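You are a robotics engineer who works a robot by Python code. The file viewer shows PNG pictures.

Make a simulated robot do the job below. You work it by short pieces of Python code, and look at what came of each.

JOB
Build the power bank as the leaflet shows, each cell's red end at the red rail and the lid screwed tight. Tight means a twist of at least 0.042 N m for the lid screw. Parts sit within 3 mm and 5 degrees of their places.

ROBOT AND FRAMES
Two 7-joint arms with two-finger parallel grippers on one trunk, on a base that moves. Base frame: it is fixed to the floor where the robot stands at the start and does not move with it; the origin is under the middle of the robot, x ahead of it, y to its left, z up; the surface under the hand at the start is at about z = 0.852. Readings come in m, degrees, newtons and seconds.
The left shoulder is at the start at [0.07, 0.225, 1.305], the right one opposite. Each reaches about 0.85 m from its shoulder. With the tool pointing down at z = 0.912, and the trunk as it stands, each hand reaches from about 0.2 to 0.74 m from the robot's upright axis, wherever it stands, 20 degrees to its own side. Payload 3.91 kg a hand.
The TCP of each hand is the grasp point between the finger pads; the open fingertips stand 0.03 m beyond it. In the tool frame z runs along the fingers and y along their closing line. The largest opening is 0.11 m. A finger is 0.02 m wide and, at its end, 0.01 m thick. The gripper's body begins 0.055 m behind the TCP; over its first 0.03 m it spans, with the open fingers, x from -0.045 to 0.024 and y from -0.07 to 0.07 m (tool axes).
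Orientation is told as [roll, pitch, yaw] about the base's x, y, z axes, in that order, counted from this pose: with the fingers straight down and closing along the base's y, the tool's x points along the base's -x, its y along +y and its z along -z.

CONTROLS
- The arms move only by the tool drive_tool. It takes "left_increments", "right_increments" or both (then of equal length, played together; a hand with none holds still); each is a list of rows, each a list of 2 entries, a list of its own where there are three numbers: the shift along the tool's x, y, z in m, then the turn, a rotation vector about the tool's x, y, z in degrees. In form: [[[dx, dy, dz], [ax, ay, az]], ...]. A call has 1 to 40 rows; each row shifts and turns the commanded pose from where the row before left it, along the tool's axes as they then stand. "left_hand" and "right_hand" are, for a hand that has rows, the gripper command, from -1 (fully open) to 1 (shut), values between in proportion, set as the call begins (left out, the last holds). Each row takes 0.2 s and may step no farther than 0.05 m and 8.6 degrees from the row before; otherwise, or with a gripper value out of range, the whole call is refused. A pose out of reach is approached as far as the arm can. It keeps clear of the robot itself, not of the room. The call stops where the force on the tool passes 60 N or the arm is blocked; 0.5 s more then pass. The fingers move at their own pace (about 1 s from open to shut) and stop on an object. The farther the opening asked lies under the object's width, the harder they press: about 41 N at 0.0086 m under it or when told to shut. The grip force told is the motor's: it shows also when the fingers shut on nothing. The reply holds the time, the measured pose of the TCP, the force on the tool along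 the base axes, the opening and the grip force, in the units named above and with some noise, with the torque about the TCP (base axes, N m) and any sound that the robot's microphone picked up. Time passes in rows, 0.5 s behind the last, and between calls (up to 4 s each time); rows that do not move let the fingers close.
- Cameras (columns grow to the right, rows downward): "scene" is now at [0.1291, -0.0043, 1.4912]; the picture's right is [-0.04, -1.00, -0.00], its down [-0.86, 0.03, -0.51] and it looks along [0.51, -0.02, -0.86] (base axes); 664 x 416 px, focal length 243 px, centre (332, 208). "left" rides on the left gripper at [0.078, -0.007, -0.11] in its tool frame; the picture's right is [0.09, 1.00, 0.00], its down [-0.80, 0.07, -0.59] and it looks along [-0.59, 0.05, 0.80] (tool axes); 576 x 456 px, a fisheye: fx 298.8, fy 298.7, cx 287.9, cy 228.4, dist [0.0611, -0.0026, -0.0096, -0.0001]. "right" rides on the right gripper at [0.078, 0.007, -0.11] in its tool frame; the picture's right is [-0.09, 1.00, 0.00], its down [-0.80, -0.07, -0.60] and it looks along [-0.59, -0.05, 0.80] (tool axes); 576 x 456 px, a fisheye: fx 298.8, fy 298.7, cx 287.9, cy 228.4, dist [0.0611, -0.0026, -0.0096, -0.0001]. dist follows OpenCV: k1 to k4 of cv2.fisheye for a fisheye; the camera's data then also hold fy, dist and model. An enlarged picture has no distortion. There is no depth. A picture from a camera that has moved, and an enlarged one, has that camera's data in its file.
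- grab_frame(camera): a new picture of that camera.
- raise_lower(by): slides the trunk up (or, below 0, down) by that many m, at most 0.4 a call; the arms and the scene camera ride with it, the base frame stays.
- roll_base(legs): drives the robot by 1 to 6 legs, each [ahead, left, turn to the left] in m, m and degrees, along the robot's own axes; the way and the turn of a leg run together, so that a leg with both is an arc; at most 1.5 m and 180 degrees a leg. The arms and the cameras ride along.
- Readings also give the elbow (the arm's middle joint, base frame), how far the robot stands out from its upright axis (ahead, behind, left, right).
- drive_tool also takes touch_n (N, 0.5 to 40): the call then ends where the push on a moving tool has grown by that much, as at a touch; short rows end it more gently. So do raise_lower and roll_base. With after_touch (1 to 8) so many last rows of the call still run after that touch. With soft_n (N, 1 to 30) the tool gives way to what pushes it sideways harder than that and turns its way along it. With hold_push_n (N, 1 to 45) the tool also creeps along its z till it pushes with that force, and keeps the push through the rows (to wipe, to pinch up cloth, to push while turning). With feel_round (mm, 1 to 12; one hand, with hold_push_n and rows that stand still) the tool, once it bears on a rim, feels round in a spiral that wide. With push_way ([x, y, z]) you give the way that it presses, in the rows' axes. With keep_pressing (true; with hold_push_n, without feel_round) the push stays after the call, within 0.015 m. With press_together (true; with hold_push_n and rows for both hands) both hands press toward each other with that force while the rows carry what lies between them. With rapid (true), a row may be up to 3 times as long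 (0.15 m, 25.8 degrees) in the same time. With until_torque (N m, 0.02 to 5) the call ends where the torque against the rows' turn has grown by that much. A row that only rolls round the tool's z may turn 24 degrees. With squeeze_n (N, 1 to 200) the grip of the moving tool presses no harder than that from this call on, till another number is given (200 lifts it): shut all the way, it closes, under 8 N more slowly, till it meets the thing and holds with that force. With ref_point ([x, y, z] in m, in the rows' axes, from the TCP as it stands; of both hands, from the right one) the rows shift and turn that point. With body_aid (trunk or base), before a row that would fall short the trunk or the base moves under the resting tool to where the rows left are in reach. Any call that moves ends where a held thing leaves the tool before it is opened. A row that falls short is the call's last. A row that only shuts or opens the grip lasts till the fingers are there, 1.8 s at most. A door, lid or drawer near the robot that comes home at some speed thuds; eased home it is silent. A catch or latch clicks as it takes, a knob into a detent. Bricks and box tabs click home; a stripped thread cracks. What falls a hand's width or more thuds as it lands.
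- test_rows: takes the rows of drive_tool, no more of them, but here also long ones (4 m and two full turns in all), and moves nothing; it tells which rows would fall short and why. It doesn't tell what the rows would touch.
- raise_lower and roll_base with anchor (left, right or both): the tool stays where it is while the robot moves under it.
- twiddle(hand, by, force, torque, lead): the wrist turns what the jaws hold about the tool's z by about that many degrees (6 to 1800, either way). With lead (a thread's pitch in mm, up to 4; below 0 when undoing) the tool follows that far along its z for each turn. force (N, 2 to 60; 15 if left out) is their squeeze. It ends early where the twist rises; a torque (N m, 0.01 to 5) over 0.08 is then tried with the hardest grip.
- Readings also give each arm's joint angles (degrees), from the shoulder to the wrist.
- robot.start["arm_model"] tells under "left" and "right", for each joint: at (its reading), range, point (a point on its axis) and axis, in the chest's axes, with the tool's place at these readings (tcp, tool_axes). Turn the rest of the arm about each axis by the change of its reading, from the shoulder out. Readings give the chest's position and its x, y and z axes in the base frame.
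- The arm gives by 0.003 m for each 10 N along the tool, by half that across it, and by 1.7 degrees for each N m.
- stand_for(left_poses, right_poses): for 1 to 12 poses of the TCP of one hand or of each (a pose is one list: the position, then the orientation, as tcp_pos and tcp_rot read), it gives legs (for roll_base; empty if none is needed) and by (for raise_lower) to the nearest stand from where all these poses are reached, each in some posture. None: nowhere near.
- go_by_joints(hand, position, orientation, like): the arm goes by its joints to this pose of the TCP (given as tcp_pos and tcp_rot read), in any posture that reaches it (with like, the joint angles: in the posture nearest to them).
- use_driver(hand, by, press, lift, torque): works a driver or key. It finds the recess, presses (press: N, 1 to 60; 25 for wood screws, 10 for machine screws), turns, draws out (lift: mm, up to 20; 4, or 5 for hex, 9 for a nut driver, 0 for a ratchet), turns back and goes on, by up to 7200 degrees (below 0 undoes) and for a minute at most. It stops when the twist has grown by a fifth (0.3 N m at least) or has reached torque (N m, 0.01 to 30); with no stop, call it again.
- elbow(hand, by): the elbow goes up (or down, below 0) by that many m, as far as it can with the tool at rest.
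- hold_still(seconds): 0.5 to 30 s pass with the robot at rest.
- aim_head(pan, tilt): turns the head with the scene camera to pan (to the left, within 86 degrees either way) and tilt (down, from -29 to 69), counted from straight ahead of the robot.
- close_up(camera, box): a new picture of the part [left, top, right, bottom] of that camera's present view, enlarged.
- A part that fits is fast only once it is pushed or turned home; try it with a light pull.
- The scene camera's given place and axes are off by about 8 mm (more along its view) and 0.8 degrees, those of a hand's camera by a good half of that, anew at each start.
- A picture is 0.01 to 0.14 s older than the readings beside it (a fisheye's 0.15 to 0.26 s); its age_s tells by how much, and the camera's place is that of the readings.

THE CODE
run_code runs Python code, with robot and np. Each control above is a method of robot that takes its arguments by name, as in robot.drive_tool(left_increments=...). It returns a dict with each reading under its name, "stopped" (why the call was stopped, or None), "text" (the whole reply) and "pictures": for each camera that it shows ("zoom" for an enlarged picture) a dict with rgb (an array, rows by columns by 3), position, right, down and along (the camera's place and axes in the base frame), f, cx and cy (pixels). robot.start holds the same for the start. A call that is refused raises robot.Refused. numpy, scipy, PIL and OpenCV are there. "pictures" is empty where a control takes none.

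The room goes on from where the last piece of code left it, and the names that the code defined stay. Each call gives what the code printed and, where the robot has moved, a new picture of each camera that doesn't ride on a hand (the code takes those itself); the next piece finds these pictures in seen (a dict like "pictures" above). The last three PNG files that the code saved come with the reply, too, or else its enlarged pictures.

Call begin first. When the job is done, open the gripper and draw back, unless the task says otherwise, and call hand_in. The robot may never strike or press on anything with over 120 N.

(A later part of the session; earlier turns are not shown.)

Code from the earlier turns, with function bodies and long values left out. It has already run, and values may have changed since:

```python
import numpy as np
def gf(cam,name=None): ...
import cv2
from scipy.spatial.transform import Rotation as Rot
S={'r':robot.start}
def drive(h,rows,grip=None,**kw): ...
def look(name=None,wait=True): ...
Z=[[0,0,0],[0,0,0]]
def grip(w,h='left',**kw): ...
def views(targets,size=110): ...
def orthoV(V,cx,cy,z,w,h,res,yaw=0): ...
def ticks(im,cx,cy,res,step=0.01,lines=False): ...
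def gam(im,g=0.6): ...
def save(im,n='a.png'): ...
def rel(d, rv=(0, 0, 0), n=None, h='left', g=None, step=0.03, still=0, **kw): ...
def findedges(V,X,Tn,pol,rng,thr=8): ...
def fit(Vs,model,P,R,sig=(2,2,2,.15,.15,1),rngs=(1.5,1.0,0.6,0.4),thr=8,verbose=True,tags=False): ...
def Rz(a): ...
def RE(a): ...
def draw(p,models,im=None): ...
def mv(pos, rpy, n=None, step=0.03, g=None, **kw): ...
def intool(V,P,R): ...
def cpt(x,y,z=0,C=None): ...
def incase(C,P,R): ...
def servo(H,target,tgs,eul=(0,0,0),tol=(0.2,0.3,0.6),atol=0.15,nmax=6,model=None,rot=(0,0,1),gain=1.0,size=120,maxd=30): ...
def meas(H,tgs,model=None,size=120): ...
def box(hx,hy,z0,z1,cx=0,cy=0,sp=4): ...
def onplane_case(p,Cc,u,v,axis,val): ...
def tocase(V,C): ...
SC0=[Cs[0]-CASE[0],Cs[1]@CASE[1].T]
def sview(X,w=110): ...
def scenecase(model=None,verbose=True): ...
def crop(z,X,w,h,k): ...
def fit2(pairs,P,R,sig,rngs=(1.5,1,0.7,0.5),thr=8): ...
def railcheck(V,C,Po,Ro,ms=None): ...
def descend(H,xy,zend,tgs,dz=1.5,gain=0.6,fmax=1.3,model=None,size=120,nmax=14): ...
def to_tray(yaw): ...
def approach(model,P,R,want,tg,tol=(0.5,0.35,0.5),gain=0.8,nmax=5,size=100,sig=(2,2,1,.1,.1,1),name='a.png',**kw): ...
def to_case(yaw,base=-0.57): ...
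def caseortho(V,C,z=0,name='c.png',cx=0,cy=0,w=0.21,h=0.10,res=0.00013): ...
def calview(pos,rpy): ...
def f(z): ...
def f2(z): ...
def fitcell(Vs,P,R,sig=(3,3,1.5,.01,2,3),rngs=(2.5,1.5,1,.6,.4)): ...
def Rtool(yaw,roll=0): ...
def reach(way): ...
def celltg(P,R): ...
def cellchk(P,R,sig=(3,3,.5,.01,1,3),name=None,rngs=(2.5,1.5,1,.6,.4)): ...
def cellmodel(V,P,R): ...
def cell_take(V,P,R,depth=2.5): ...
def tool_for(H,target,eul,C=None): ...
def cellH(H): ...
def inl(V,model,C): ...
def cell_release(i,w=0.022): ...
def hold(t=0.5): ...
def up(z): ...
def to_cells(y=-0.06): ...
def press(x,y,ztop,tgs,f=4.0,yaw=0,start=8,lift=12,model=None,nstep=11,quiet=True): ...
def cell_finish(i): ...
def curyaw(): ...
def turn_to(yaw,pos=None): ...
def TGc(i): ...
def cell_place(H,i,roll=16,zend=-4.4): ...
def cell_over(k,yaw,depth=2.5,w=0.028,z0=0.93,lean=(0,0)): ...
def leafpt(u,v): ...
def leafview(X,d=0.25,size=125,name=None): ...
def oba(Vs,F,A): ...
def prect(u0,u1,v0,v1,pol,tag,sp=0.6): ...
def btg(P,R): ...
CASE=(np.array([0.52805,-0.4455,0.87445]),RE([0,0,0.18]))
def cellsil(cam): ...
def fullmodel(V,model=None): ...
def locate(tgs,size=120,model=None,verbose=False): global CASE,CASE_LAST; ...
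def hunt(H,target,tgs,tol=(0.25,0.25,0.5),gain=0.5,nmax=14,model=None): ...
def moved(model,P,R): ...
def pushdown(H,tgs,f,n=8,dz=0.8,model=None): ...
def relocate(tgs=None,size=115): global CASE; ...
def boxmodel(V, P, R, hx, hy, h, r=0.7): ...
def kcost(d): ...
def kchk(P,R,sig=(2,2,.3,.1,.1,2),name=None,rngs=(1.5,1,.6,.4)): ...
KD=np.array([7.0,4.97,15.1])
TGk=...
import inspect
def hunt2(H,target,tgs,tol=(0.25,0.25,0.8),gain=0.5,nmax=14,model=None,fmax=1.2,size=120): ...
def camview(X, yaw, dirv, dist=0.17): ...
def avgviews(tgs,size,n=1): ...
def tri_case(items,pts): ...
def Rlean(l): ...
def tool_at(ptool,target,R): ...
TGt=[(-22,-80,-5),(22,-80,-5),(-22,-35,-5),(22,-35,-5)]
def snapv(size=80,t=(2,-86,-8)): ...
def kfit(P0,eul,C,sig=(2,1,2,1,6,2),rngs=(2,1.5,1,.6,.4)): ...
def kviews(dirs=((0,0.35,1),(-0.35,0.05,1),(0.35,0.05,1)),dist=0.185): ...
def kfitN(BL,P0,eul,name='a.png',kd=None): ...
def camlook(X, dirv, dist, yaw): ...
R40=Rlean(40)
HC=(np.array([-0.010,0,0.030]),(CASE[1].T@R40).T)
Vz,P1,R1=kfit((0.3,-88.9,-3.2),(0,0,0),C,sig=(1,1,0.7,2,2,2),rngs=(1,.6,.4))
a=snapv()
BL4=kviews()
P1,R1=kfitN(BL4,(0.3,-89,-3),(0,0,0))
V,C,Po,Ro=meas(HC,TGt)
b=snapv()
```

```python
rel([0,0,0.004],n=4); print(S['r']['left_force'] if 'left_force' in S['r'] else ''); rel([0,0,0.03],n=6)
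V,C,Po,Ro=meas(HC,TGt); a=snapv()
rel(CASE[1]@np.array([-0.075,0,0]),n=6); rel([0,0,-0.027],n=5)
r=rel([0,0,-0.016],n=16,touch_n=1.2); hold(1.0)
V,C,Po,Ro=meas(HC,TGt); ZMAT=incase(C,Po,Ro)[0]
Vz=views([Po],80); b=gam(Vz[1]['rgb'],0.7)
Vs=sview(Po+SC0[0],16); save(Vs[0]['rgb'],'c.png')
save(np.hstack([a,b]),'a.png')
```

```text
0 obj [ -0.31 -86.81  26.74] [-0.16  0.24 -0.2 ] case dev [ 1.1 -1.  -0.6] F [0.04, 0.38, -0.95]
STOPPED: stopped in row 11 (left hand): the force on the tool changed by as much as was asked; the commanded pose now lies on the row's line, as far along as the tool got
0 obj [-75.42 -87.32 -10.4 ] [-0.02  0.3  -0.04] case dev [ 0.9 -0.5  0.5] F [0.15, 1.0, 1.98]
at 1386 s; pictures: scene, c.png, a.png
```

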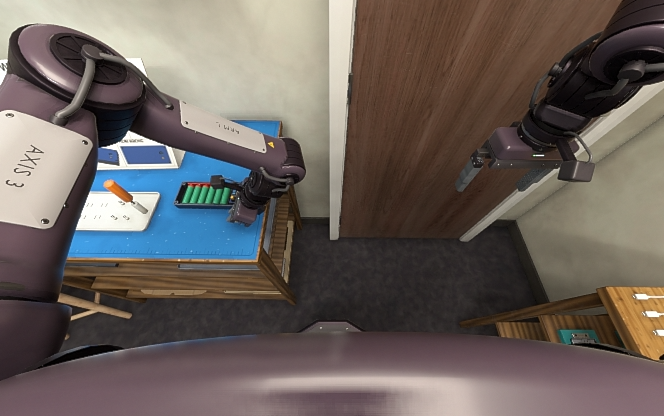

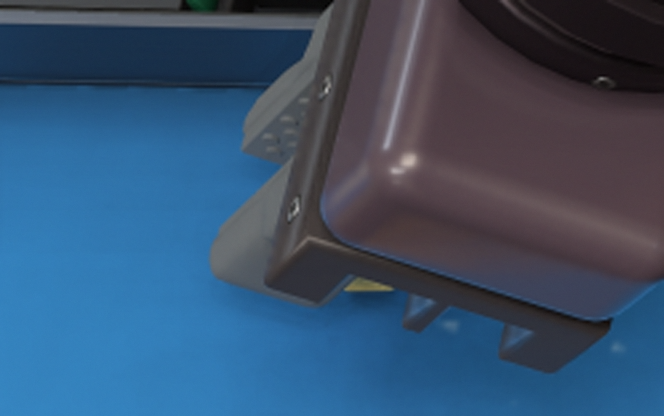

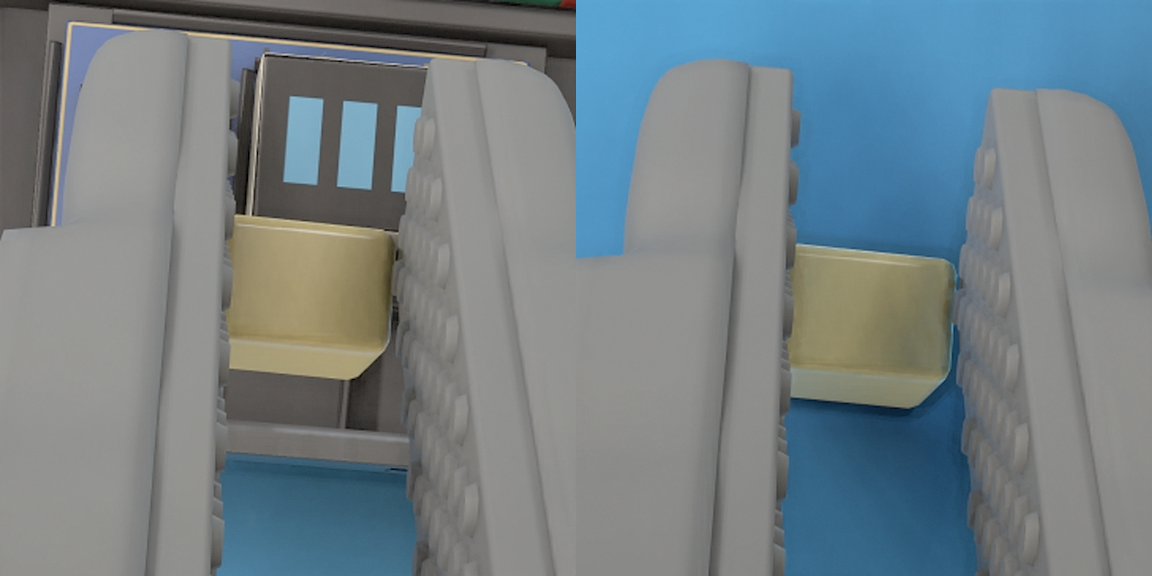

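```python
rel([0,0,0.0005],n=2); grip(0.022); hold(0.5); rel([0,0,0.06],n=6); grip(0.09)
mv(cpt(-40,-105,75),Rlean(0))
PK=[]
for dv,dist in (((0,0.3,1),0.18),((-0.6,0.0,1),0.20),((0.6,0.0,1),0.20),((0,0.0,1),0.175)):
    P,R=camview(cpt(0,-88,-15),-90,dv,dist); print(incase(CASE,P,R)[0]); mv(P,R); V,C=locate(TGk,verbose=True); acc=[]
    for i in range(5):
        Vz=views([cpt(0,-88,-17,C)],96); acc.append(Vz[1]['rgb'].astype(float))
    im=np.mean(acc,0); Vz[1]['rgb']=im.astype(np.uint8); PK.append((V,C,Vz,im))
def enh(im,s=90,g=0.7): return (np.clip(im/s,0,1)**g*255).astype(np.uint8)
ims=[cv2.resize(enh(b[3])[168:408,138:438],None,fx=3,fy=3,interpolation=cv2.INTER_CUBIC) for b in PK]
save(np.vstack([np.hstack(ims[:2]),np.hstack(ims[2:])]),'a.png')
```

```text
[   7.25 -114.21   47.39]
case [ 527.79 -444.92  874.02] [ 0.03 -0.24 -0.43] inliers 264 [219, 264, 216, 64, 172, 218]
[ -95.12 -166.96   46.96]
case [ 528.41 -445.72  874.33] [ 0.02 -0.21 -0.36] inliers 481 [280, 481, 277, 84, 214, 276]
[ 110.64 -164.96   46.05]
case [ 526.39 -444.33  874.27] [ 0.04 -0.27 -0.44] inliers 256 [252, 252, 106, 256, 251, 254]
[   7.77 -165.92   50.  ]
case [ 527.25 -444.64  874.62] [ 0.   -0.23 -0.3 ] inliers 186 [185, 185, 186, 186, 158, 184]
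at 1410 s; pictures: scene, a.png
```

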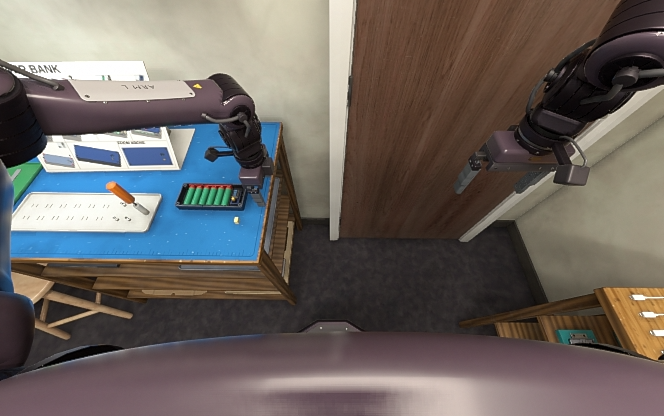

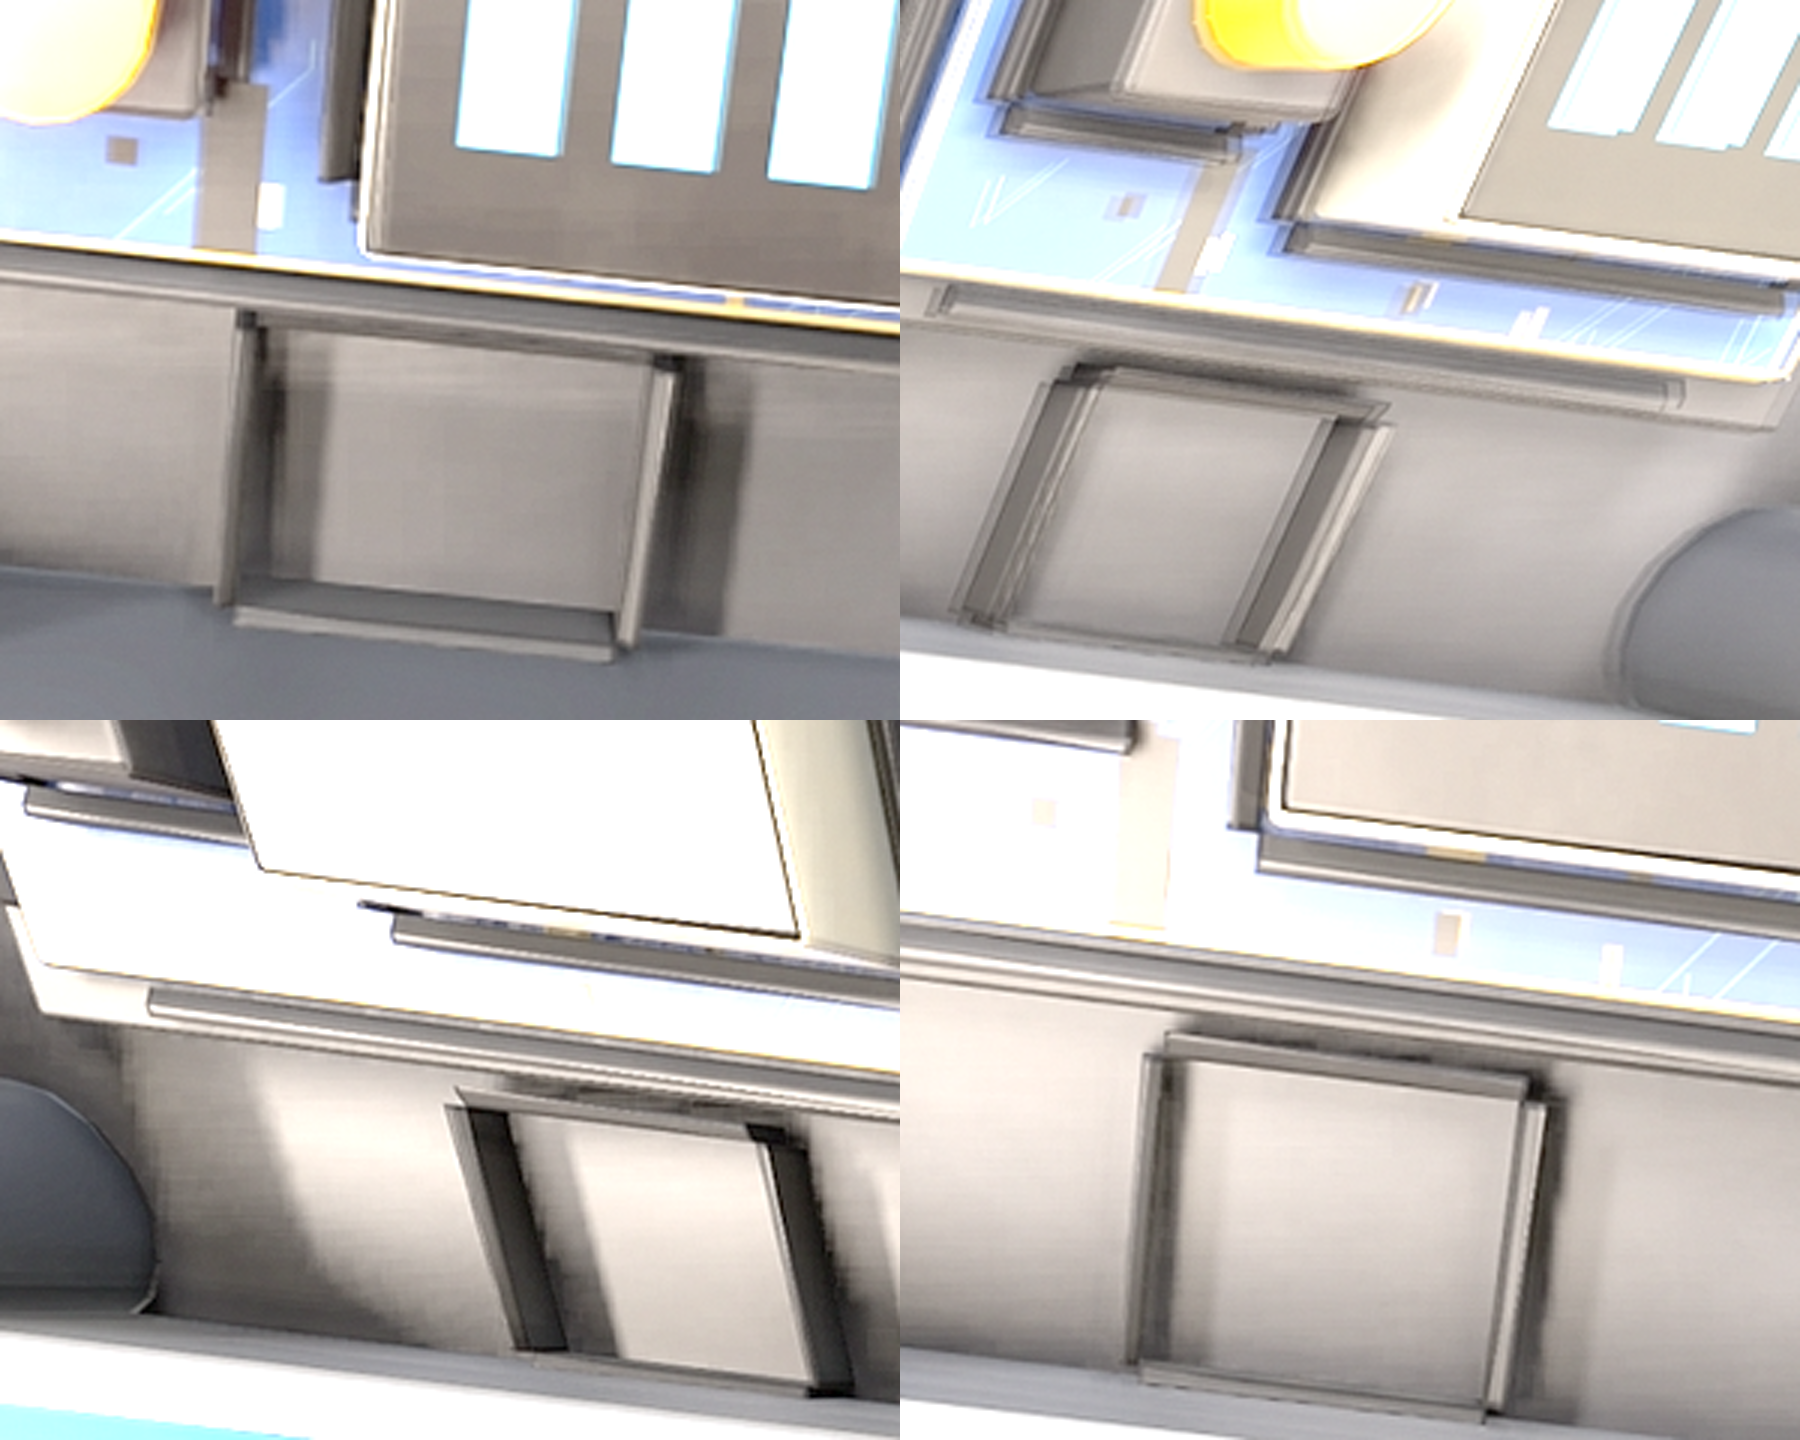

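```python
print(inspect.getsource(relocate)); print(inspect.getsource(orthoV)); print(S['r'].get('chest_pos'), [k for k in S['r'].keys()])
hold(2.0); relocate(TGk,120)
PK=[]
for dv,dist in (((0,0.0,1),0.175),((0.55,0.0,1),0.20),((0,0.25,1),0.18),((-0.55,0.0,1),0.20)):
    P,R=camview(cpt(0,-88,-15),-90,dv,dist); mv(P,R); hold(1.5); V,C=locate(TGk,verbose=True); acc=[]
    for i in range(3):
        Vz=views([cpt(0,-88,-17,C)],96); acc.append(Vz[1]['rgb'].astype(float))
    im=np.mean(acc,0); Vz[1]['rgb']=enh(im,140,0.7); Vc=tocase(Vz,C); Vc[0]=dict(Vc[0]); PK.append((V,C,Vz,Vc))
ims=[ticks(orthoV(b[3],0,-0.089,-0.0196,0.022,0.026,0.00004),0,-0.089,0.00004) for b in PK]
save(np.vstack([np.hstack(ims[:2]),np.hstack(ims[2:])]),'a.png'); print([ (b[3][0]['position']*1000).round(1) for b in PK], ims[0].shape)
```

```text
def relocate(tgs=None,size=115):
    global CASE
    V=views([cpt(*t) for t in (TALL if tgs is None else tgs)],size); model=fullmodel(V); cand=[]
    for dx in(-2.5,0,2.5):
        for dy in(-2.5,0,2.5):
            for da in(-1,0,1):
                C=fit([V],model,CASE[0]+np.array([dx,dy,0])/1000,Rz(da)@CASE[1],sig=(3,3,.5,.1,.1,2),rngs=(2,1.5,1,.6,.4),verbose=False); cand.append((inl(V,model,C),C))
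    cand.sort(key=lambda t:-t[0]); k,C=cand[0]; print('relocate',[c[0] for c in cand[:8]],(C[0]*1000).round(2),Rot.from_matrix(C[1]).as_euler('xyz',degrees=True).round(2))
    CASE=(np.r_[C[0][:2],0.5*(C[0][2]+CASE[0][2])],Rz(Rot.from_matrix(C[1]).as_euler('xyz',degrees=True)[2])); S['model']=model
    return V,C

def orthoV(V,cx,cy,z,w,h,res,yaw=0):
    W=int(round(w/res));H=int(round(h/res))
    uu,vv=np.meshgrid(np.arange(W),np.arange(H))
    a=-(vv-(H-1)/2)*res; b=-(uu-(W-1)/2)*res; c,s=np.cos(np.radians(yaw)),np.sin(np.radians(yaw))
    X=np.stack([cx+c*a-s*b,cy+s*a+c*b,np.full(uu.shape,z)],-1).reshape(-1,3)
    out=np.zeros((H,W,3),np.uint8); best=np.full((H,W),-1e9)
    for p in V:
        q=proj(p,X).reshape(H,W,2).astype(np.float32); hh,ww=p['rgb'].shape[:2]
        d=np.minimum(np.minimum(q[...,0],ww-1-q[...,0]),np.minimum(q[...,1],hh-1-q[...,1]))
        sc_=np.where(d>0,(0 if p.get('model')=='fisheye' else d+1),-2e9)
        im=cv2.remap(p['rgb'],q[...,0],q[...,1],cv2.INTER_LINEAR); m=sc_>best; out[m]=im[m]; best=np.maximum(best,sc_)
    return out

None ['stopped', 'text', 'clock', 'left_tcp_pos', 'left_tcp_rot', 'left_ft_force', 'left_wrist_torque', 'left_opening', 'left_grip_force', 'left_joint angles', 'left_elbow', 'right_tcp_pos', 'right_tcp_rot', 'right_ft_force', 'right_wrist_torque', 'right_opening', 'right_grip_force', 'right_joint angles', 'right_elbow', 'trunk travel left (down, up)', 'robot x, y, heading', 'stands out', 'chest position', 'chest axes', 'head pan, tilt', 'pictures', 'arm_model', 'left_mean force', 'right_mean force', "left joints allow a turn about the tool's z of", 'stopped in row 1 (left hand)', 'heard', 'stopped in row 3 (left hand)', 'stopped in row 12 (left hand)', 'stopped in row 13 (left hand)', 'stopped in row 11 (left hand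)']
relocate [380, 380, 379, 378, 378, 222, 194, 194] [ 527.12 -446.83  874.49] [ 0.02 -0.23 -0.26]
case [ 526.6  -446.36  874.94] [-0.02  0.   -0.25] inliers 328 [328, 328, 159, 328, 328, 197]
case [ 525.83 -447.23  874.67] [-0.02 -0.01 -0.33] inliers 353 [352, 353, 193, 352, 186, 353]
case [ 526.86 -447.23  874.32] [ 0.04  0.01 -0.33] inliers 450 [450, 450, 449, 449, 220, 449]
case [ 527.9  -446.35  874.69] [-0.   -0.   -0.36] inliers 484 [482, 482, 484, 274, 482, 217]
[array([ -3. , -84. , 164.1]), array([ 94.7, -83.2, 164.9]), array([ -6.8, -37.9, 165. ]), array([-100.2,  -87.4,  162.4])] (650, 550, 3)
at 1432 s; pictures: scene, a.png
```

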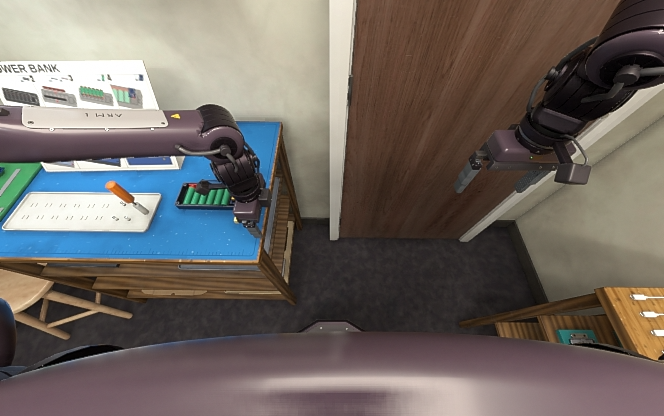

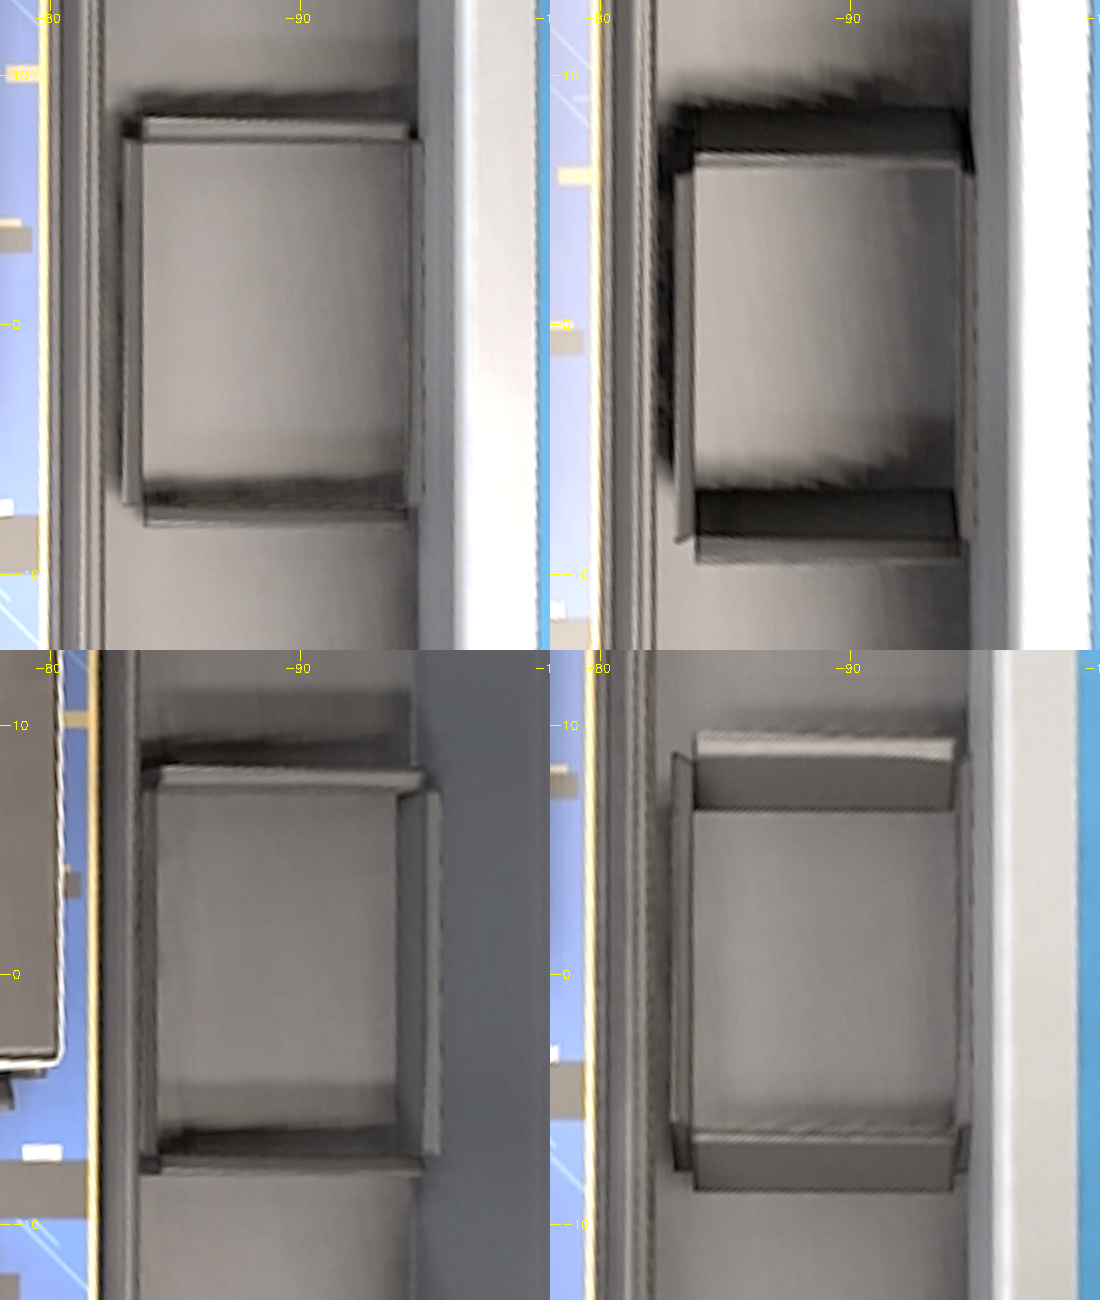

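```python
print(S['r']['robot x, y, heading'],S['r']['chest position'],S['r']['trunk travel left (down, up)'])
p=look(); 
XB=cpt(-75,-84,-15)
def zoomat(X,size=70):
    Vz=views([X],size); return Vz
KV=[]
def shot(X,yaw,dv,dist):
    P,R=camview(X,yaw,dv,dist); mv(P,R); hold(0.5); V,C=locate(TGt); Vz=views([X],80); KV.append((V,C,Vz)); print(incase(C,V[0]['P'],R)[0],S['inl'])
rel([0,0,0.02],n=2)
shot(XB,-90,(0.0,0.7,1),0.21)
shot(XB,-90,(0.6,-0.1,1),0.215)
shot(XB,-90,(-0.6,-0.1,1),0.215)
save(np.hstack([b[2][1]['rgb'] for b in KV]),'a.png')
```

```text
[0.0016, -0.8117, 0.7] [0.0045, -0.8117, 1.3079] [-0.803, 0.137]
[-70.18 -44.65  45.1 ] 235
[  45.33 -177.32   61.37] 210
[-180.53 -185.13   57.85] 421
at 1443 s; pictures: scene, a.png
```

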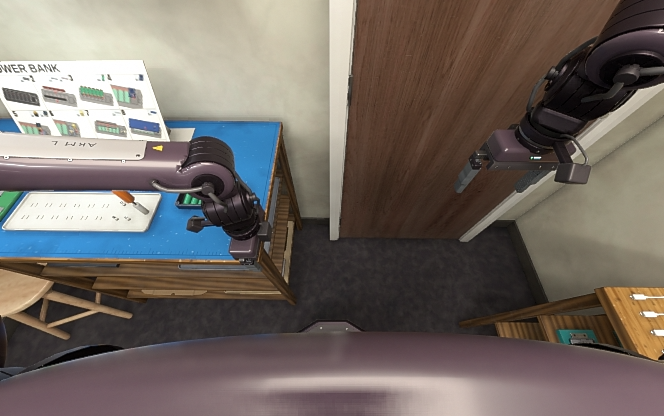

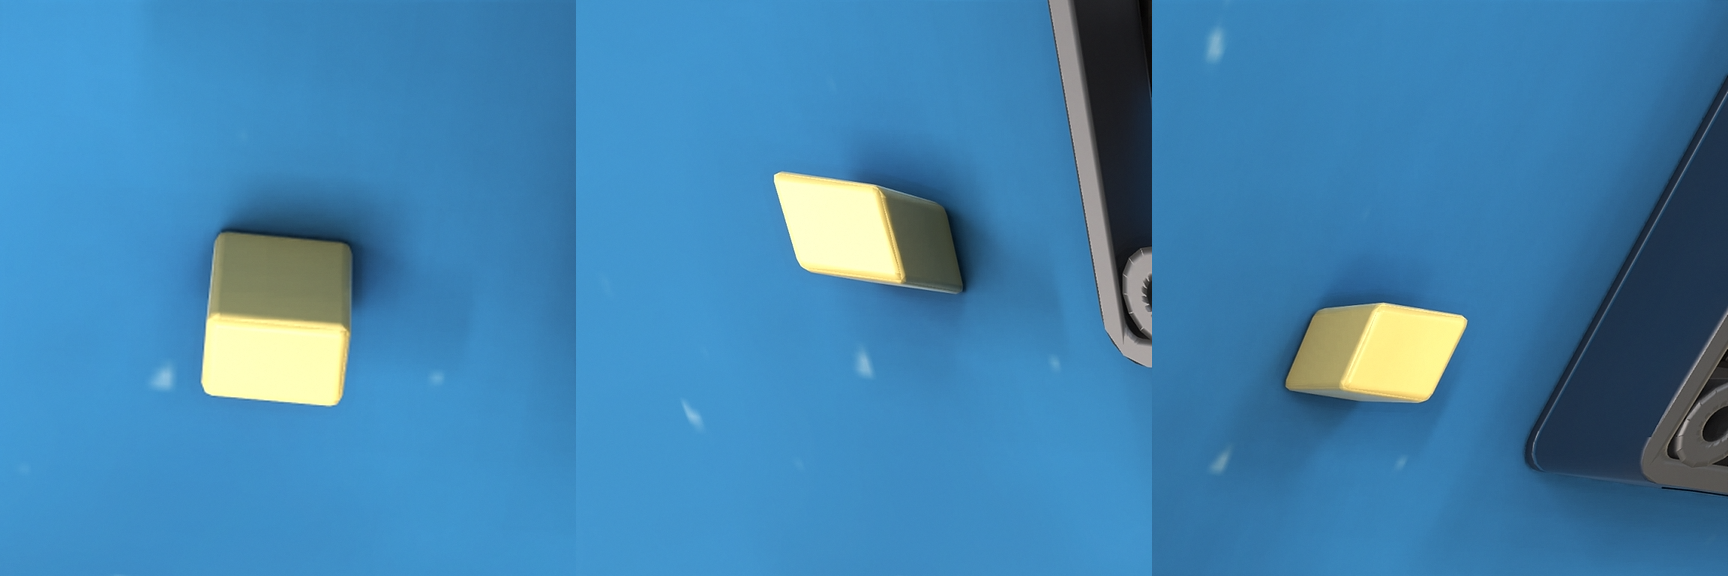

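```python
def boxfit(Vs,P,R,kd,name=None):
    kd=np.array(kd,float)
    for rg in ((2.5,1.5,1,.6),(1,.6,.4)): P,R=fit2([(V,boxmodel(V,P,R,*kd)) for V in Vs],P,R,(3,3,2,.3,.3,4),rg,15)
    # edges found -> free sizes
    obs=[]
    for V in Vs:
        m=boxmodel(V,P,R,*kd); A0=np.array([q[0] for q in m]);T0=np.array([q[1] for q in m]); X=P+A0@R.T
        n,off,ok=findedges(V,X,T0@R.T,np.zeros(len(m),int),0.0008,15); obs.append((A0[ok],n[ok],off[ok]))
    J=[];b=[]
    for j,(A0,n,off) in enumerate(obs):
        nl=n@R; s=A0*1000/np.array([kd[0],kd[1],kd[2]]); Jv=np.zeros((len(off),3*len(obs))); Jv[:,3*j:3*j+3]=n
        J.append(np.c_[n,nl*s,np.cross(A0@R.T,n)[:,2]*1000/57.3,Jv]); b.append(off*1000)
    J=np.vstack(J);b=np.concatenate(b); pr=np.r_[np.full(7,1e-4),np.full(3*len(obs),1/0.7**2)]; x=np.zeros(J.shape[1])
    for c in (1,.5,.3,.2,.15):
        w=1/(1+((b-J@x)/c)**2)**2/0.1**2; x=np.linalg.solve((J*w[:,None]).T@J+np.diag(pr),(J*w[:,None]).T@b)
    kd=kd+x[3:6]; print('size',(kd*[2,2,1]).round(2),'med',np.median(abs(b-J@x)).round(3))
    if name: save(np.hstack([draw(V[1],[(boxmodel(V,P,R,*kd),P,R)]) for V in Vs]),name)
    return P,R,kd
Pm,Rm,kd=boxfit([b[2] for b in KV],cpt(-76,-83,-7.6),CASE[1],KD,'a.png'); print(incase(CASE,Pm,Rm))
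import glob,os; print(sorted(glob.glob('*.png'),key=os.path.getmtime)[:5], len(glob.glob('*.png')))
ps=gf('scene'); z=robot.close_up(camera='scene',box=[0,55,180,168])['pictures']['zoom']; save(z['rgb'],'b.png')
```

```text
fit2 [ 450.46 -531.78  867.11] [-0.21  0.09 -1.96] {'v': (0.0, 60), 'x+1b': (1.04, 10), 'x+1t': (-0.1, 26), 'x-1b': (0.17, 13), 'x-1t': (0.05, 21), 'y+1t': (0.19, 20), 'y-1b': (-0.19, 20)}
fit2 [ 450.53 -531.76  866.99] [-0.29  0.2  -2.32] {'v': (-0.0, 60), 'x+1t': (-0.12, 25), 'x-1b': (0.07, 24), 'y+1t': (0.18, 20), 'y-1b': (-0.19, 20)}
size [14.36 10.29 14.89] med 0.024
(array([-76.31, -85.51,  -7.52]), array([-0.3 ,  0.19, -2.02]))
['b.png', 'c.png', 'a.png'] 3
at 1443 s; pictures: a.png, b.png
```

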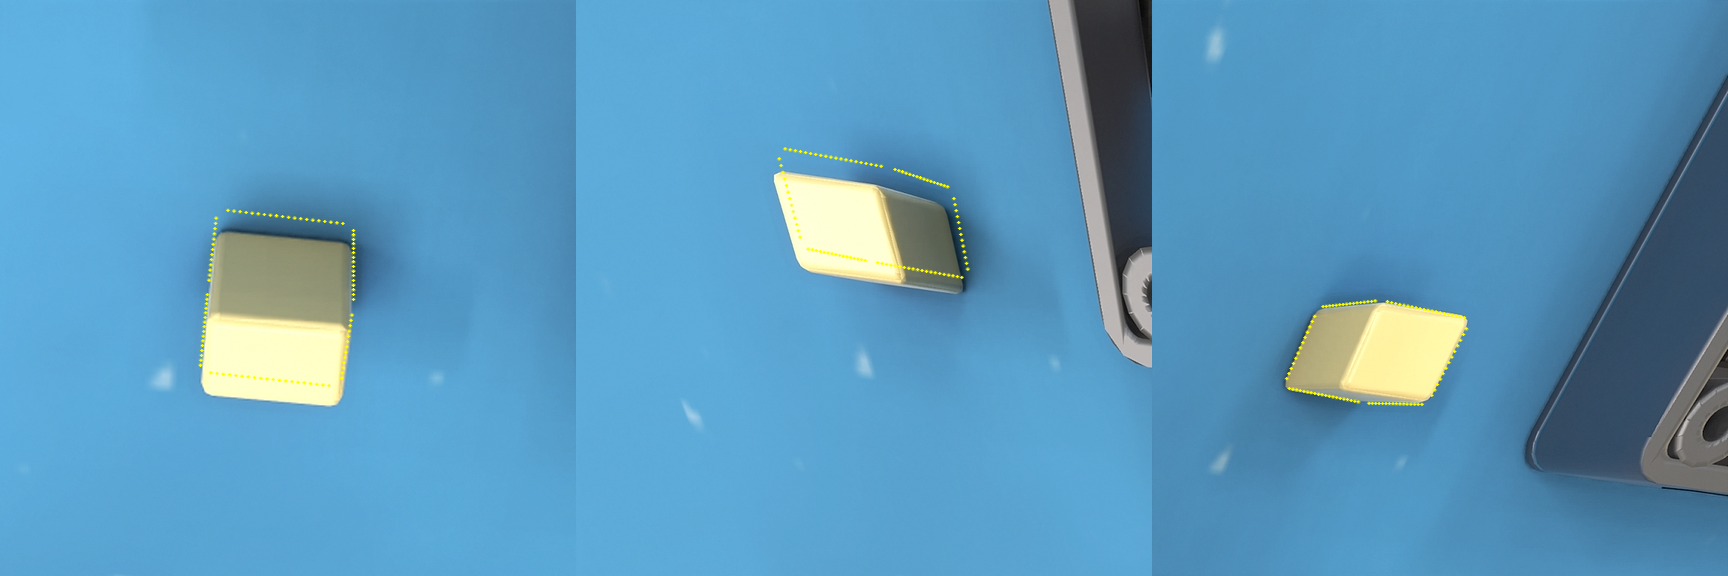

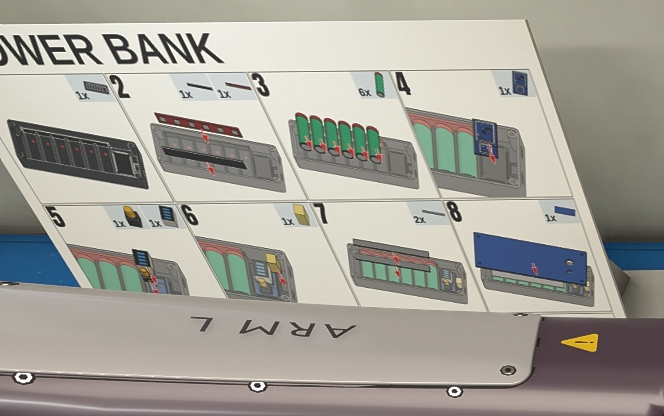

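```python
for V,C,Vz in KV:
    model=fullmodel(V); cand=[]
    for dy in(-5,-2.5,0,2.5,5):
        for dx in (-1.5,1.5):
            C2=fit([V],model,CASE[0]+np.array([dx,dy,0])/1000,CASE[1],sig=(3,3,.5,.1,.1,2),rngs=(2,1.5,1,.6,.4),verbose=False); cand.append((inl(V,model,C2),C2))
    k,C2=max(cand,key=lambda t:t[0]); print(k,(C2[0]*1000).round(1),Rot.from_matrix(C2[1]).as_euler('xyz',degrees=True).round(2),'tcp',V[0]['tcp'],(V[0]['P']).round(4))
print(S['r']['text'])
```

```text
231 [ 528.4 -447.5  874.5] [-0.    0.01 -0.4 ] tcp [ 0.4581 -0.4909  0.9198] [ 0.4579 -0.4916  0.9196]
209 [ 526.7 -447.2  874.4] [ 0.01  0.01 -0.27] tcp [ 0.5712 -0.6242  0.935 ] [ 0.5711 -0.6247  0.9358]
425 [ 528.2 -445.   874.4] [ 0.04  0.07 -0.29] tcp [ 0.3469 -0.6288  0.9324] [ 0.3468 -0.6293  0.9324]
clock: 1443.3
left_tcp_pos: [0.347, -0.6288, 0.9324]
left_tcp_rot: [0.1, -0.3, -89.9]
left_ft_force: [0.1, -0.1, 0.0]
left_mean force: [-0.57, -0.15, 0.19]
left_wrist_torque: [0.0, -0.01, 0.0]
left_opening: 0.0903
left_grip_force: 0.0
left_joint angles: [91.8, 48.5, -116.5, 123.4, -67.5, -12.7, 71.4]
left_elbow: [0.2778, -0.3698, 1.3061]
right_tcp_pos: [0.414, -1.1122, 1.1064]
right_tcp_rot: [0.2, 0.1, 0.6]
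right_ft_force: [-0.2, -0.6, 0.1]
right_mean force: [-0.09, -0.35, -0.1]
right_wrist_torque: [-0.04, 0.01, -0.03]
right_opening: 0.1103
right_grip_force: 0.1
right_joint angles: [-25.7, 131.0, 21.5, 121.3, -60.9, 25.1, 145.0]
right_elbow: [0.1777, -1.2556, 1.4833]
trunk travel left (down, up): [-0.8, 0.14]
robot x, y, heading: [0.0016, -0.8117, 0.7]
stands out: [0.463, 0.265, 0.512, 0.528]
chest position: [0.0044, -0.8121, 1.3082]
chest axes: [[0.9999, 0.0111, -0.0035], [-0.0111, 0.9999, 0.0004], [0.0035, -0.0003, 1.0]]
head pan, tilt: [0.0, 59.1]
at 1443 s; pictures: none, as the robot has not moved
```

```python
def locate(tgs,size=120,model=None,verbose=False):
    global CASE,CASE_LAST
    V=views([cpt(*t) for t in tgs],size); cand=[]; model=fullmodel(V,model)
    for d,rg in(([0,0,0],(1.2,1,.6,.4)),([0,0,0],(2.5,1.5,1,.6,.4)),([1.2,0,0],(1,.8,.6,.4)),([-1.2,0,0],(1,.8,.6,.4)),([0,1.3,0],(1,.8,.6,.4)),([0,-1.3,0],(1,.8,.6,.4)),([0,2.8,0],(1.2,1,.6,.4)),([0,-2.8,0],(1.2,1,.6,.4)),([2.6,0,0],(1.2,1,.6,.4)),([-2.6,0,0],(1.2,1,.6,.4))):
        C=fit([V],model,CASE[0]+np.array(d)/1000,CASE[1],sig=(1.5,1.5,.5,.12,.12,.4),rngs=rg,verbose=False); k=inl(V,model,C)
        cand.append((k-2*np.sum(((C[0]-CASE[0])/[.001,.001,.0006])**2),k,C))
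    _,k,C=max(cand,key=lambda t:t[0]); CASE_LAST=C; S['inl']=k; S['model']=model
    if verbose: print('case',(C[0]*1000).round(2),Rot.from_matrix(C[1]).as_euler('xyz',degrees=True).round(2),'inliers',k,[c[1] for c in cand])
    if k>80:
        CASE=(CASE[0]+np.array([.4,.4,.15])*(C[0]-CASE[0]),Rot.from_rotvec(0.15*Rot.from_matrix(C[1]@CASE[1].T).as_rotvec()).as_matrix()@CASE[1])
    else: print('few inliers',k)
    return V,C
Pm,Rm,kd=boxfit([tocase(b[2],b[1]) for b in KV],np.array([-76.5,-86.7,-7.6])/1000,RE([0,0,-2]),KD,'a.png'); print(Pm*1000)
```

```text
fit2 [-77.3  -87.18  -7.33] [-0.43  0.16 -1.42] {'v': (-0.03, 96), 'x+1b': (-0.21, 13), 'x+1t': (-0.21, 26), 'x-1b': (0.11, 26), 'x-1t': (0.02, 13), 'y+1b': (0.06, 20), 'y+1t': (0.21, 40), 'y-1b': (-0.13, 40), 'y-1t': (-0.24, 20)}
fit2 [-77.32 -87.15  -7.35] [-0.63  0.26 -1.55] {'v': (-0.03, 92), 'x+1b': (-0.22, 13), 'x+1t': (-0.22, 26), 'x-1b': (0.07, 26), 'x-1t': (0.02, 13), 'y+1b': (0.06, 20), 'y+1t': (0.19, 40), 'y-1b': (-0.11, 40), 'y-1t': (-0.25, 20)}
size [14.39 10.28 14.97] med 0.021
[-77.3225 -87.1505  -7.3537]
at 1443 s; pictures: a.png
```

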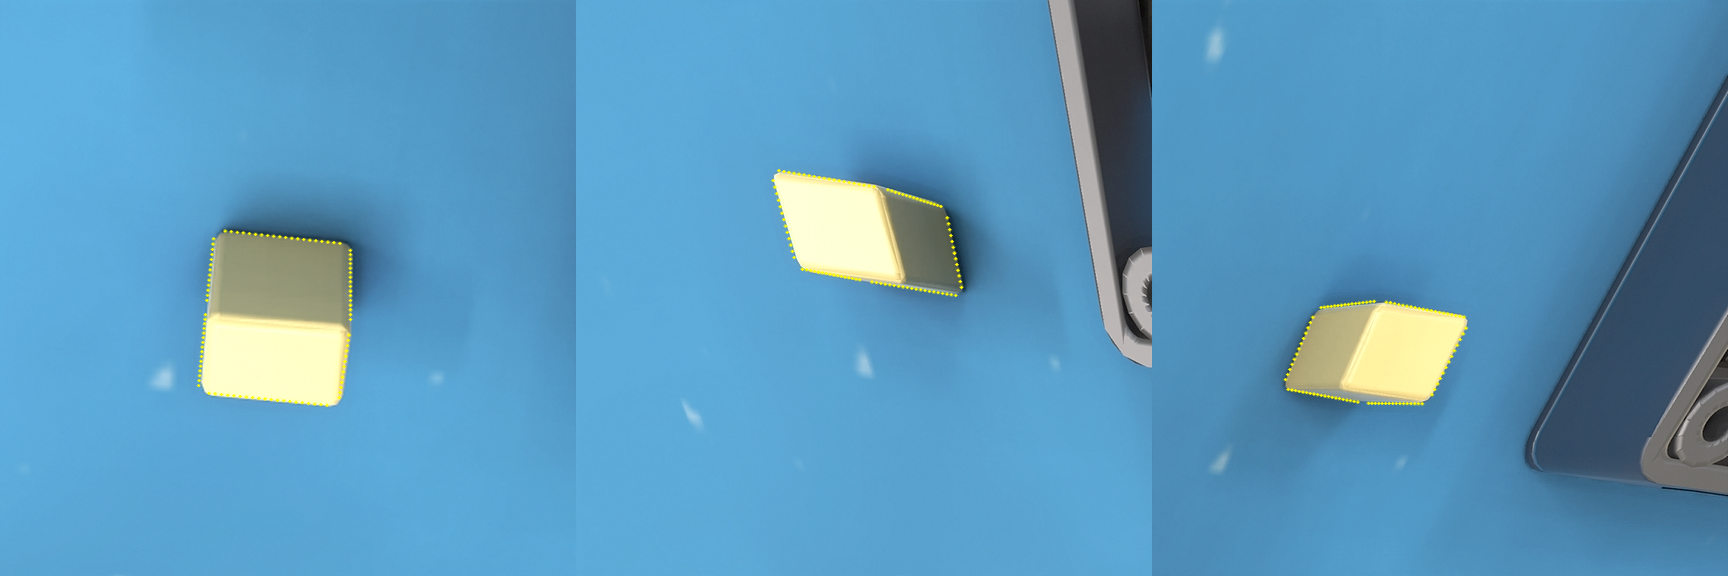

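```python
R43=Rlean(43); HC=(np.array([-0.010,0,0.030]),(CASE[1].T@R43).T)
rel([0,0,0.01],n=1); grip(0.022)
mv(cpt(-77,-110,60),Rlean(0))
mv(tool_at((-10,0,30),(-77.3,-84.2,14),R43),R43,step=0.02)
V,C,Po,Ro=servo(HC,(-77.3,-84.2,2),TGt,eul=(0,0,-1.3),rot=(1,1,1),gain=0.8,atol=0.4,tol=(0.5,0.5,1),nmax=3)
def kloc(Pg,eul,C,sig=(2,2,.3,.2,.2,2),rngs=(2,1.5,1,.6,.4),kd=(7.15,5.12,15.0)):
    P=cpt(*Pg,C); R=C[1]@RE(eul); Vz=views([P-[0,0,0.005]],96)
    P,R=fit2([(Vz,boxmodel(Vz,P,R,*kd))],P,R,sig,rngs,15); print('block',incase(C,P,R))
    return Vz,P,R,draw(Vz[1],[(boxmodel(Vz,P,R,*kd),P,R)])
Vz,P1,R1,a=kloc((-77.3,-87.15,-7.6),(0,0,-1.5),C); KB=incase(C,P1,R1)[0]
V,C,Po,Ro=descend(HC,(KB[0],KB[1]+3.0),-10.8,TGt,dz=2.0,gain=0.6,fmax=0.9,nmax=12)
V,C,Po,Ro,ok=hunt2(HC,(KB[0],KB[1]+3.0,-10.9),TGt,tol=(0.5,0.35,0.3),nmax=10)
Vz,P1,R1,b=kloc(KB,(0,0,-1.5),C)
save(np.hstack([a,b]),'a.png')
```

```text
0 obj [-78.74 -85.56  12.33] [0.07 0.3  0.13] case dev [0.7 0.4 0.5] F [-0.04, 0.23, 0.06]
1 obj [-77.35 -84.14   4.5 ] [ 0.4  -0.37 -1.37] case dev [ 0.6 -0.3 -0. ] F [-0.07, 0.2, -0.23]
2 obj [-77.13 -84.08   2.97] [-0.18  0.29 -1.3 ] case dev [ 0.  -0.4  0.1] F [0.07, -0.01, -0.02]
fit2 [ 449.97 -533.15  867.12] [-0.1  -0.07 -1.35] {'v': (-0.26, 31), 'x+1t': (-0.11, 13), 'x-1b': (0.06, 13), 'y+1t': (0.05, 20), 'y-1b': (-0.05, 20)}
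block (array([-77.53, -86.48,  -7.53]), array([-0.06,  0.05, -0.89]))
0 obj [-76.89 -83.97   3.24] [-0.13  0.45 -1.33] case dev [-0.1  0.  -0.1] F [0.02, -0.22, 0.16]
1 obj [-78.06 -83.32   1.03] [-0.32  0.11 -1.36] case dev [0.4 0.4 0.3] F [0.21, 0.31, 0.23]
2 obj [-77.69 -83.26  -1.21] [-0.24  0.29 -1.36] case dev [ 0.  -1.1  0.6] F [0.3, -0.12, 0.1]
3 obj [-77.52 -83.77  -3.97] [-0.13  0.46 -1.38] case dev [0.1 0.6 0.4] F [-0.2, 0.0, 0.17]
4 obj [-77.04 -83.53  -5.77] [-0.21  0.16 -1.32] case dev [ 0.2 -0.4 -0.1] F [-0.24, 0.18, -0.25]
5 obj [-77.   -83.87  -7.95] [ 0.06  0.41 -1.33] case dev [0.2 0.2 0.5] F [-0.2, 0.55, 0.08]
6 obj [-78.18 -83.5   -9.11] [-0.34  0.5  -1.37] case dev [-0.6  0.2  0.1] F [0.05, 0.1, 0.27]
7 obj [-77.71 -83.37 -10.8 ] [-0.2   0.37 -1.37] case dev [-0.1  0.3 -0.4] F [0.0, 0.26, 0.16]
0 [-77.69 -83.26 -11.24] [-0.13  0.43 -1.42] [ 0.01 -0.07  0.08]
1 [-77.49 -83.1  -11.88] [-0.02  0.44 -1.4 ] [ 0.11 -0.39  0.1 ]
2 [-77.12 -83.18 -10.86] [-0.22  0.3  -1.34] [-0.09  0.06 -0.03]
fit2 [ 450.58 -532.84  867.13] [-0.07 -0.15 -1.32] {'v': (-0.24, 31), 'x+1t': (-0.16, 13), 'x-1b': (0.04, 13), 'y+1t': (0.05, 20), 'y-1b': (-0.07, 20)}
block (array([-76.29, -86.73,  -7.47]), array([-0.06,  0.03, -0.83]))
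at 1474 s; pictures: scene, a.png
```

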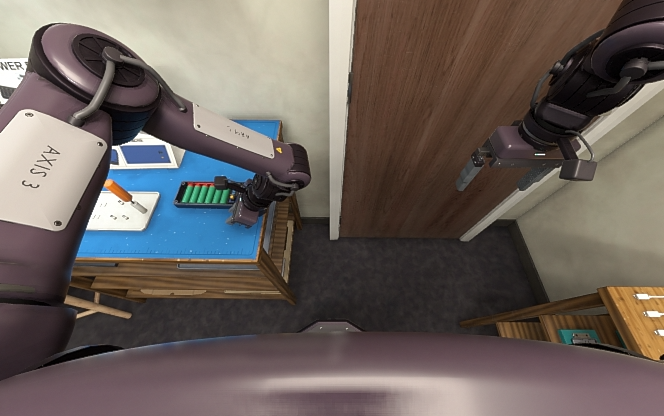

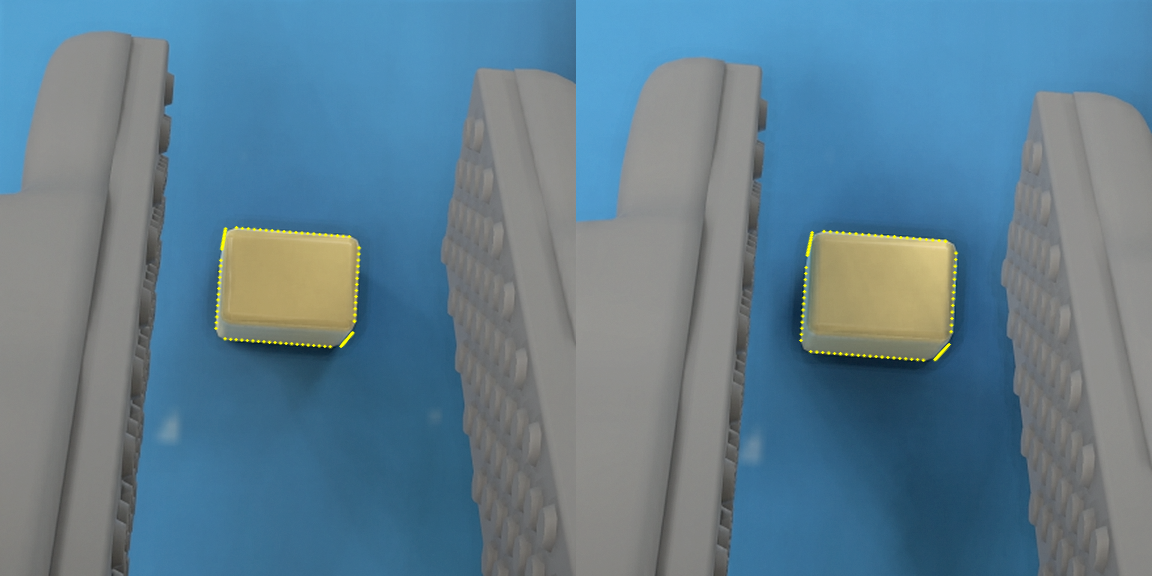

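```python
KD2=(7.12,5.1,15.0)
for i in range(10):
    V,C=locate(TGt); Vz,P1,R1,b=kloc(incase(C,P1,R1)[0]*[1,1,0]+[0,0,-7.6],(0,0,-1.0),C)
    p=Vz[0]; Pc=p['P']+p['Rt']@HC[0]; d=C[1].T@(P1-Pc)*1000-np.array([0,-3.0,3.3]); print(i,'corner error',d.round(2))
    if np.all(abs(d)<[0.25,0.4,0.35]): break
    rel(C[1]@np.clip(d*0.55,-1,1)/1000)
drive('left',[Z],1.0,squeeze_n=5); hold(0.5); print(S['r']['left_opening'],S['r']['left_mean force'])
drive('left',[Z,Z,Z],1.0,squeeze_n=25); hold(0.5); print(S['r']['left_opening'],S['r']['left_mean force'],S['r']['left_grip_force'])
Vz=views([P1-[0,0,0.005]],96); save(np.hstack([b,Vz[1]['rgb']]),'a.png')
```

```text
fit2 [ 451.26 -533.19  866.92] [-0.08 -0.17 -1.22] {'v': (-0.18, 31), 'x+1t': (-0.18, 13), 'x-1b': (0.02, 13), 'y+1t': (0.04, 20), 'y-1b': (-0.12, 20)}
block (array([-77.01, -87.35,  -7.55]), array([-0.06,  0.03, -0.81]))
0 corner error [ 0.19 -0.86 -0.43]
fit2 [ 449.97 -534.27  867.31] [-0.13 -0.17 -1.13] {'v': (-0.29, 31), 'x+1t': (-0.1, 13), 'x-1b': (0.08, 13), 'y+1t': (0.04, 20), 'y-1b': (-0.05, 20)}
block (array([-77.36, -87.24,  -7.53]), array([-0.06,  0.06, -0.65]))
1 corner error [-0.84  0.7   0.31]
fit2 [ 451.02 -534.34  867.6 ] [-0.12 -0.21 -1.24] {'v': (-0.24, 31), 'x+1t': (-0.16, 13), 'x-1b': (0.04, 13), 'y+1t': (0.04, 20), 'y-1b': (-0.05, 20)}
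block (array([-77.23, -87.11,  -7.54]), array([-0.06,  0.03, -0.72]))
2 corner error [ 0.07 -0.32  0.49]
fit2 [ 449.94 -534.37  866.84] [-0.1  -0.18 -1.14] {'v': (-0.26, 31), 'x+1t': (-0.14, 13), 'x-1b': (0.04, 13), 'y+1t': (0.04, 20), 'y-1b': (-0.05, 20)}
block (array([-77.16, -87.1 ,  -7.53]), array([-0.06,  0.04, -0.66]))
3 corner error [-0.07  0.58  0.13]
fit2 [ 450.45 -533.56  867.37] [-0.09 -0.2  -1.18] {'v': (-0.29, 31), 'x+1t': (-0.1, 13), 'x-1b': (0.07, 13), 'y+1t': (0.04, 20), 'y-1b': (-0.05, 20)}
block (array([-77.32, -87.28,  -7.52]), array([-0.06,  0.05, -0.69]))
4 corner error [ 0.83 -0.74  0.28]
fit2 [ 450.47 -533.52  867.04] [-0.09 -0.2  -1.23] {'v': (-0.14, 32), 'x+1t': (-0.13, 13), 'x-1b': (0.06, 13), 'y+1t': (0.05, 20), 'y-1b': (-0.05, 20)}
block (array([-77.18, -87.11,  -7.53]), array([-0.07,  0.04, -0.77]))
5 corner error [ 0.84 -0.7  -0.  ]
fit2 [ 451.1  -532.92  866.98] [-0.08 -0.2  -1.19] {'v': (-0.24, 31), 'x+1t': (-0.16, 13), 'x-1b': (0.04, 13), 'y+1t': (0.04, 20), 'y-1b': (-0.05, 20)}
block (array([-77.28, -87.1 ,  -7.54]), array([-0.06,  0.04, -0.73]))
6 corner error [-0.05  0.72  0.09]
fit2 [ 451.12 -532.94  866.97] [-0.09 -0.22 -1.11] {'v': (-0.23, 31), 'x+1t': (-0.16, 13), 'x-1b': (0.04, 13), 'y+1t': (0.04, 20), 'y-1b': (-0.05, 20)}
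block (array([-77.19, -87.19,  -7.54]), array([-0.06,  0.03, -0.59]))
7 corner error [-0.03  0.7   0.13]
fit2 [ 450.62 -533.14  866.82] [-0.13 -0.2  -1.25] {'v': (-0.24, 31), 'x+1t': (-0.17, 13), 'x-1b': (0.04, 13), 'y+1t': (0.05, 20), 'y-1b': (-0.07, 20)}
block (array([-77.17, -87.11,  -7.53]), array([-0.07,  0.04, -0.72]))
8 corner error [-0.08 -0.42 -0.42]
fit2 [ 450.59 -533.14  866.83] [-0.12 -0.22 -1.26] {'v': (-0.23, 31), 'x+1t': (-0.18, 13), 'x-1b': (0.03, 13), 'y+1t': (0.05, 20), 'y-1b': (-0.07, 20)}
block (array([-77.23, -87.1 ,  -7.54]), array([-0.07,  0.03, -0.74]))
9 corner error [-0.11 -0.42 -0.41]
STOPPED: stopped in row 1 (left hand): the held thing left the tool; the commanded pose is now the measured one
0.0137 [-0.34, 0.14, 1.09]
0.013 [-0.28, 0.27, 1.66] 21.6
at 1494 s; pictures: scene, a.png
```

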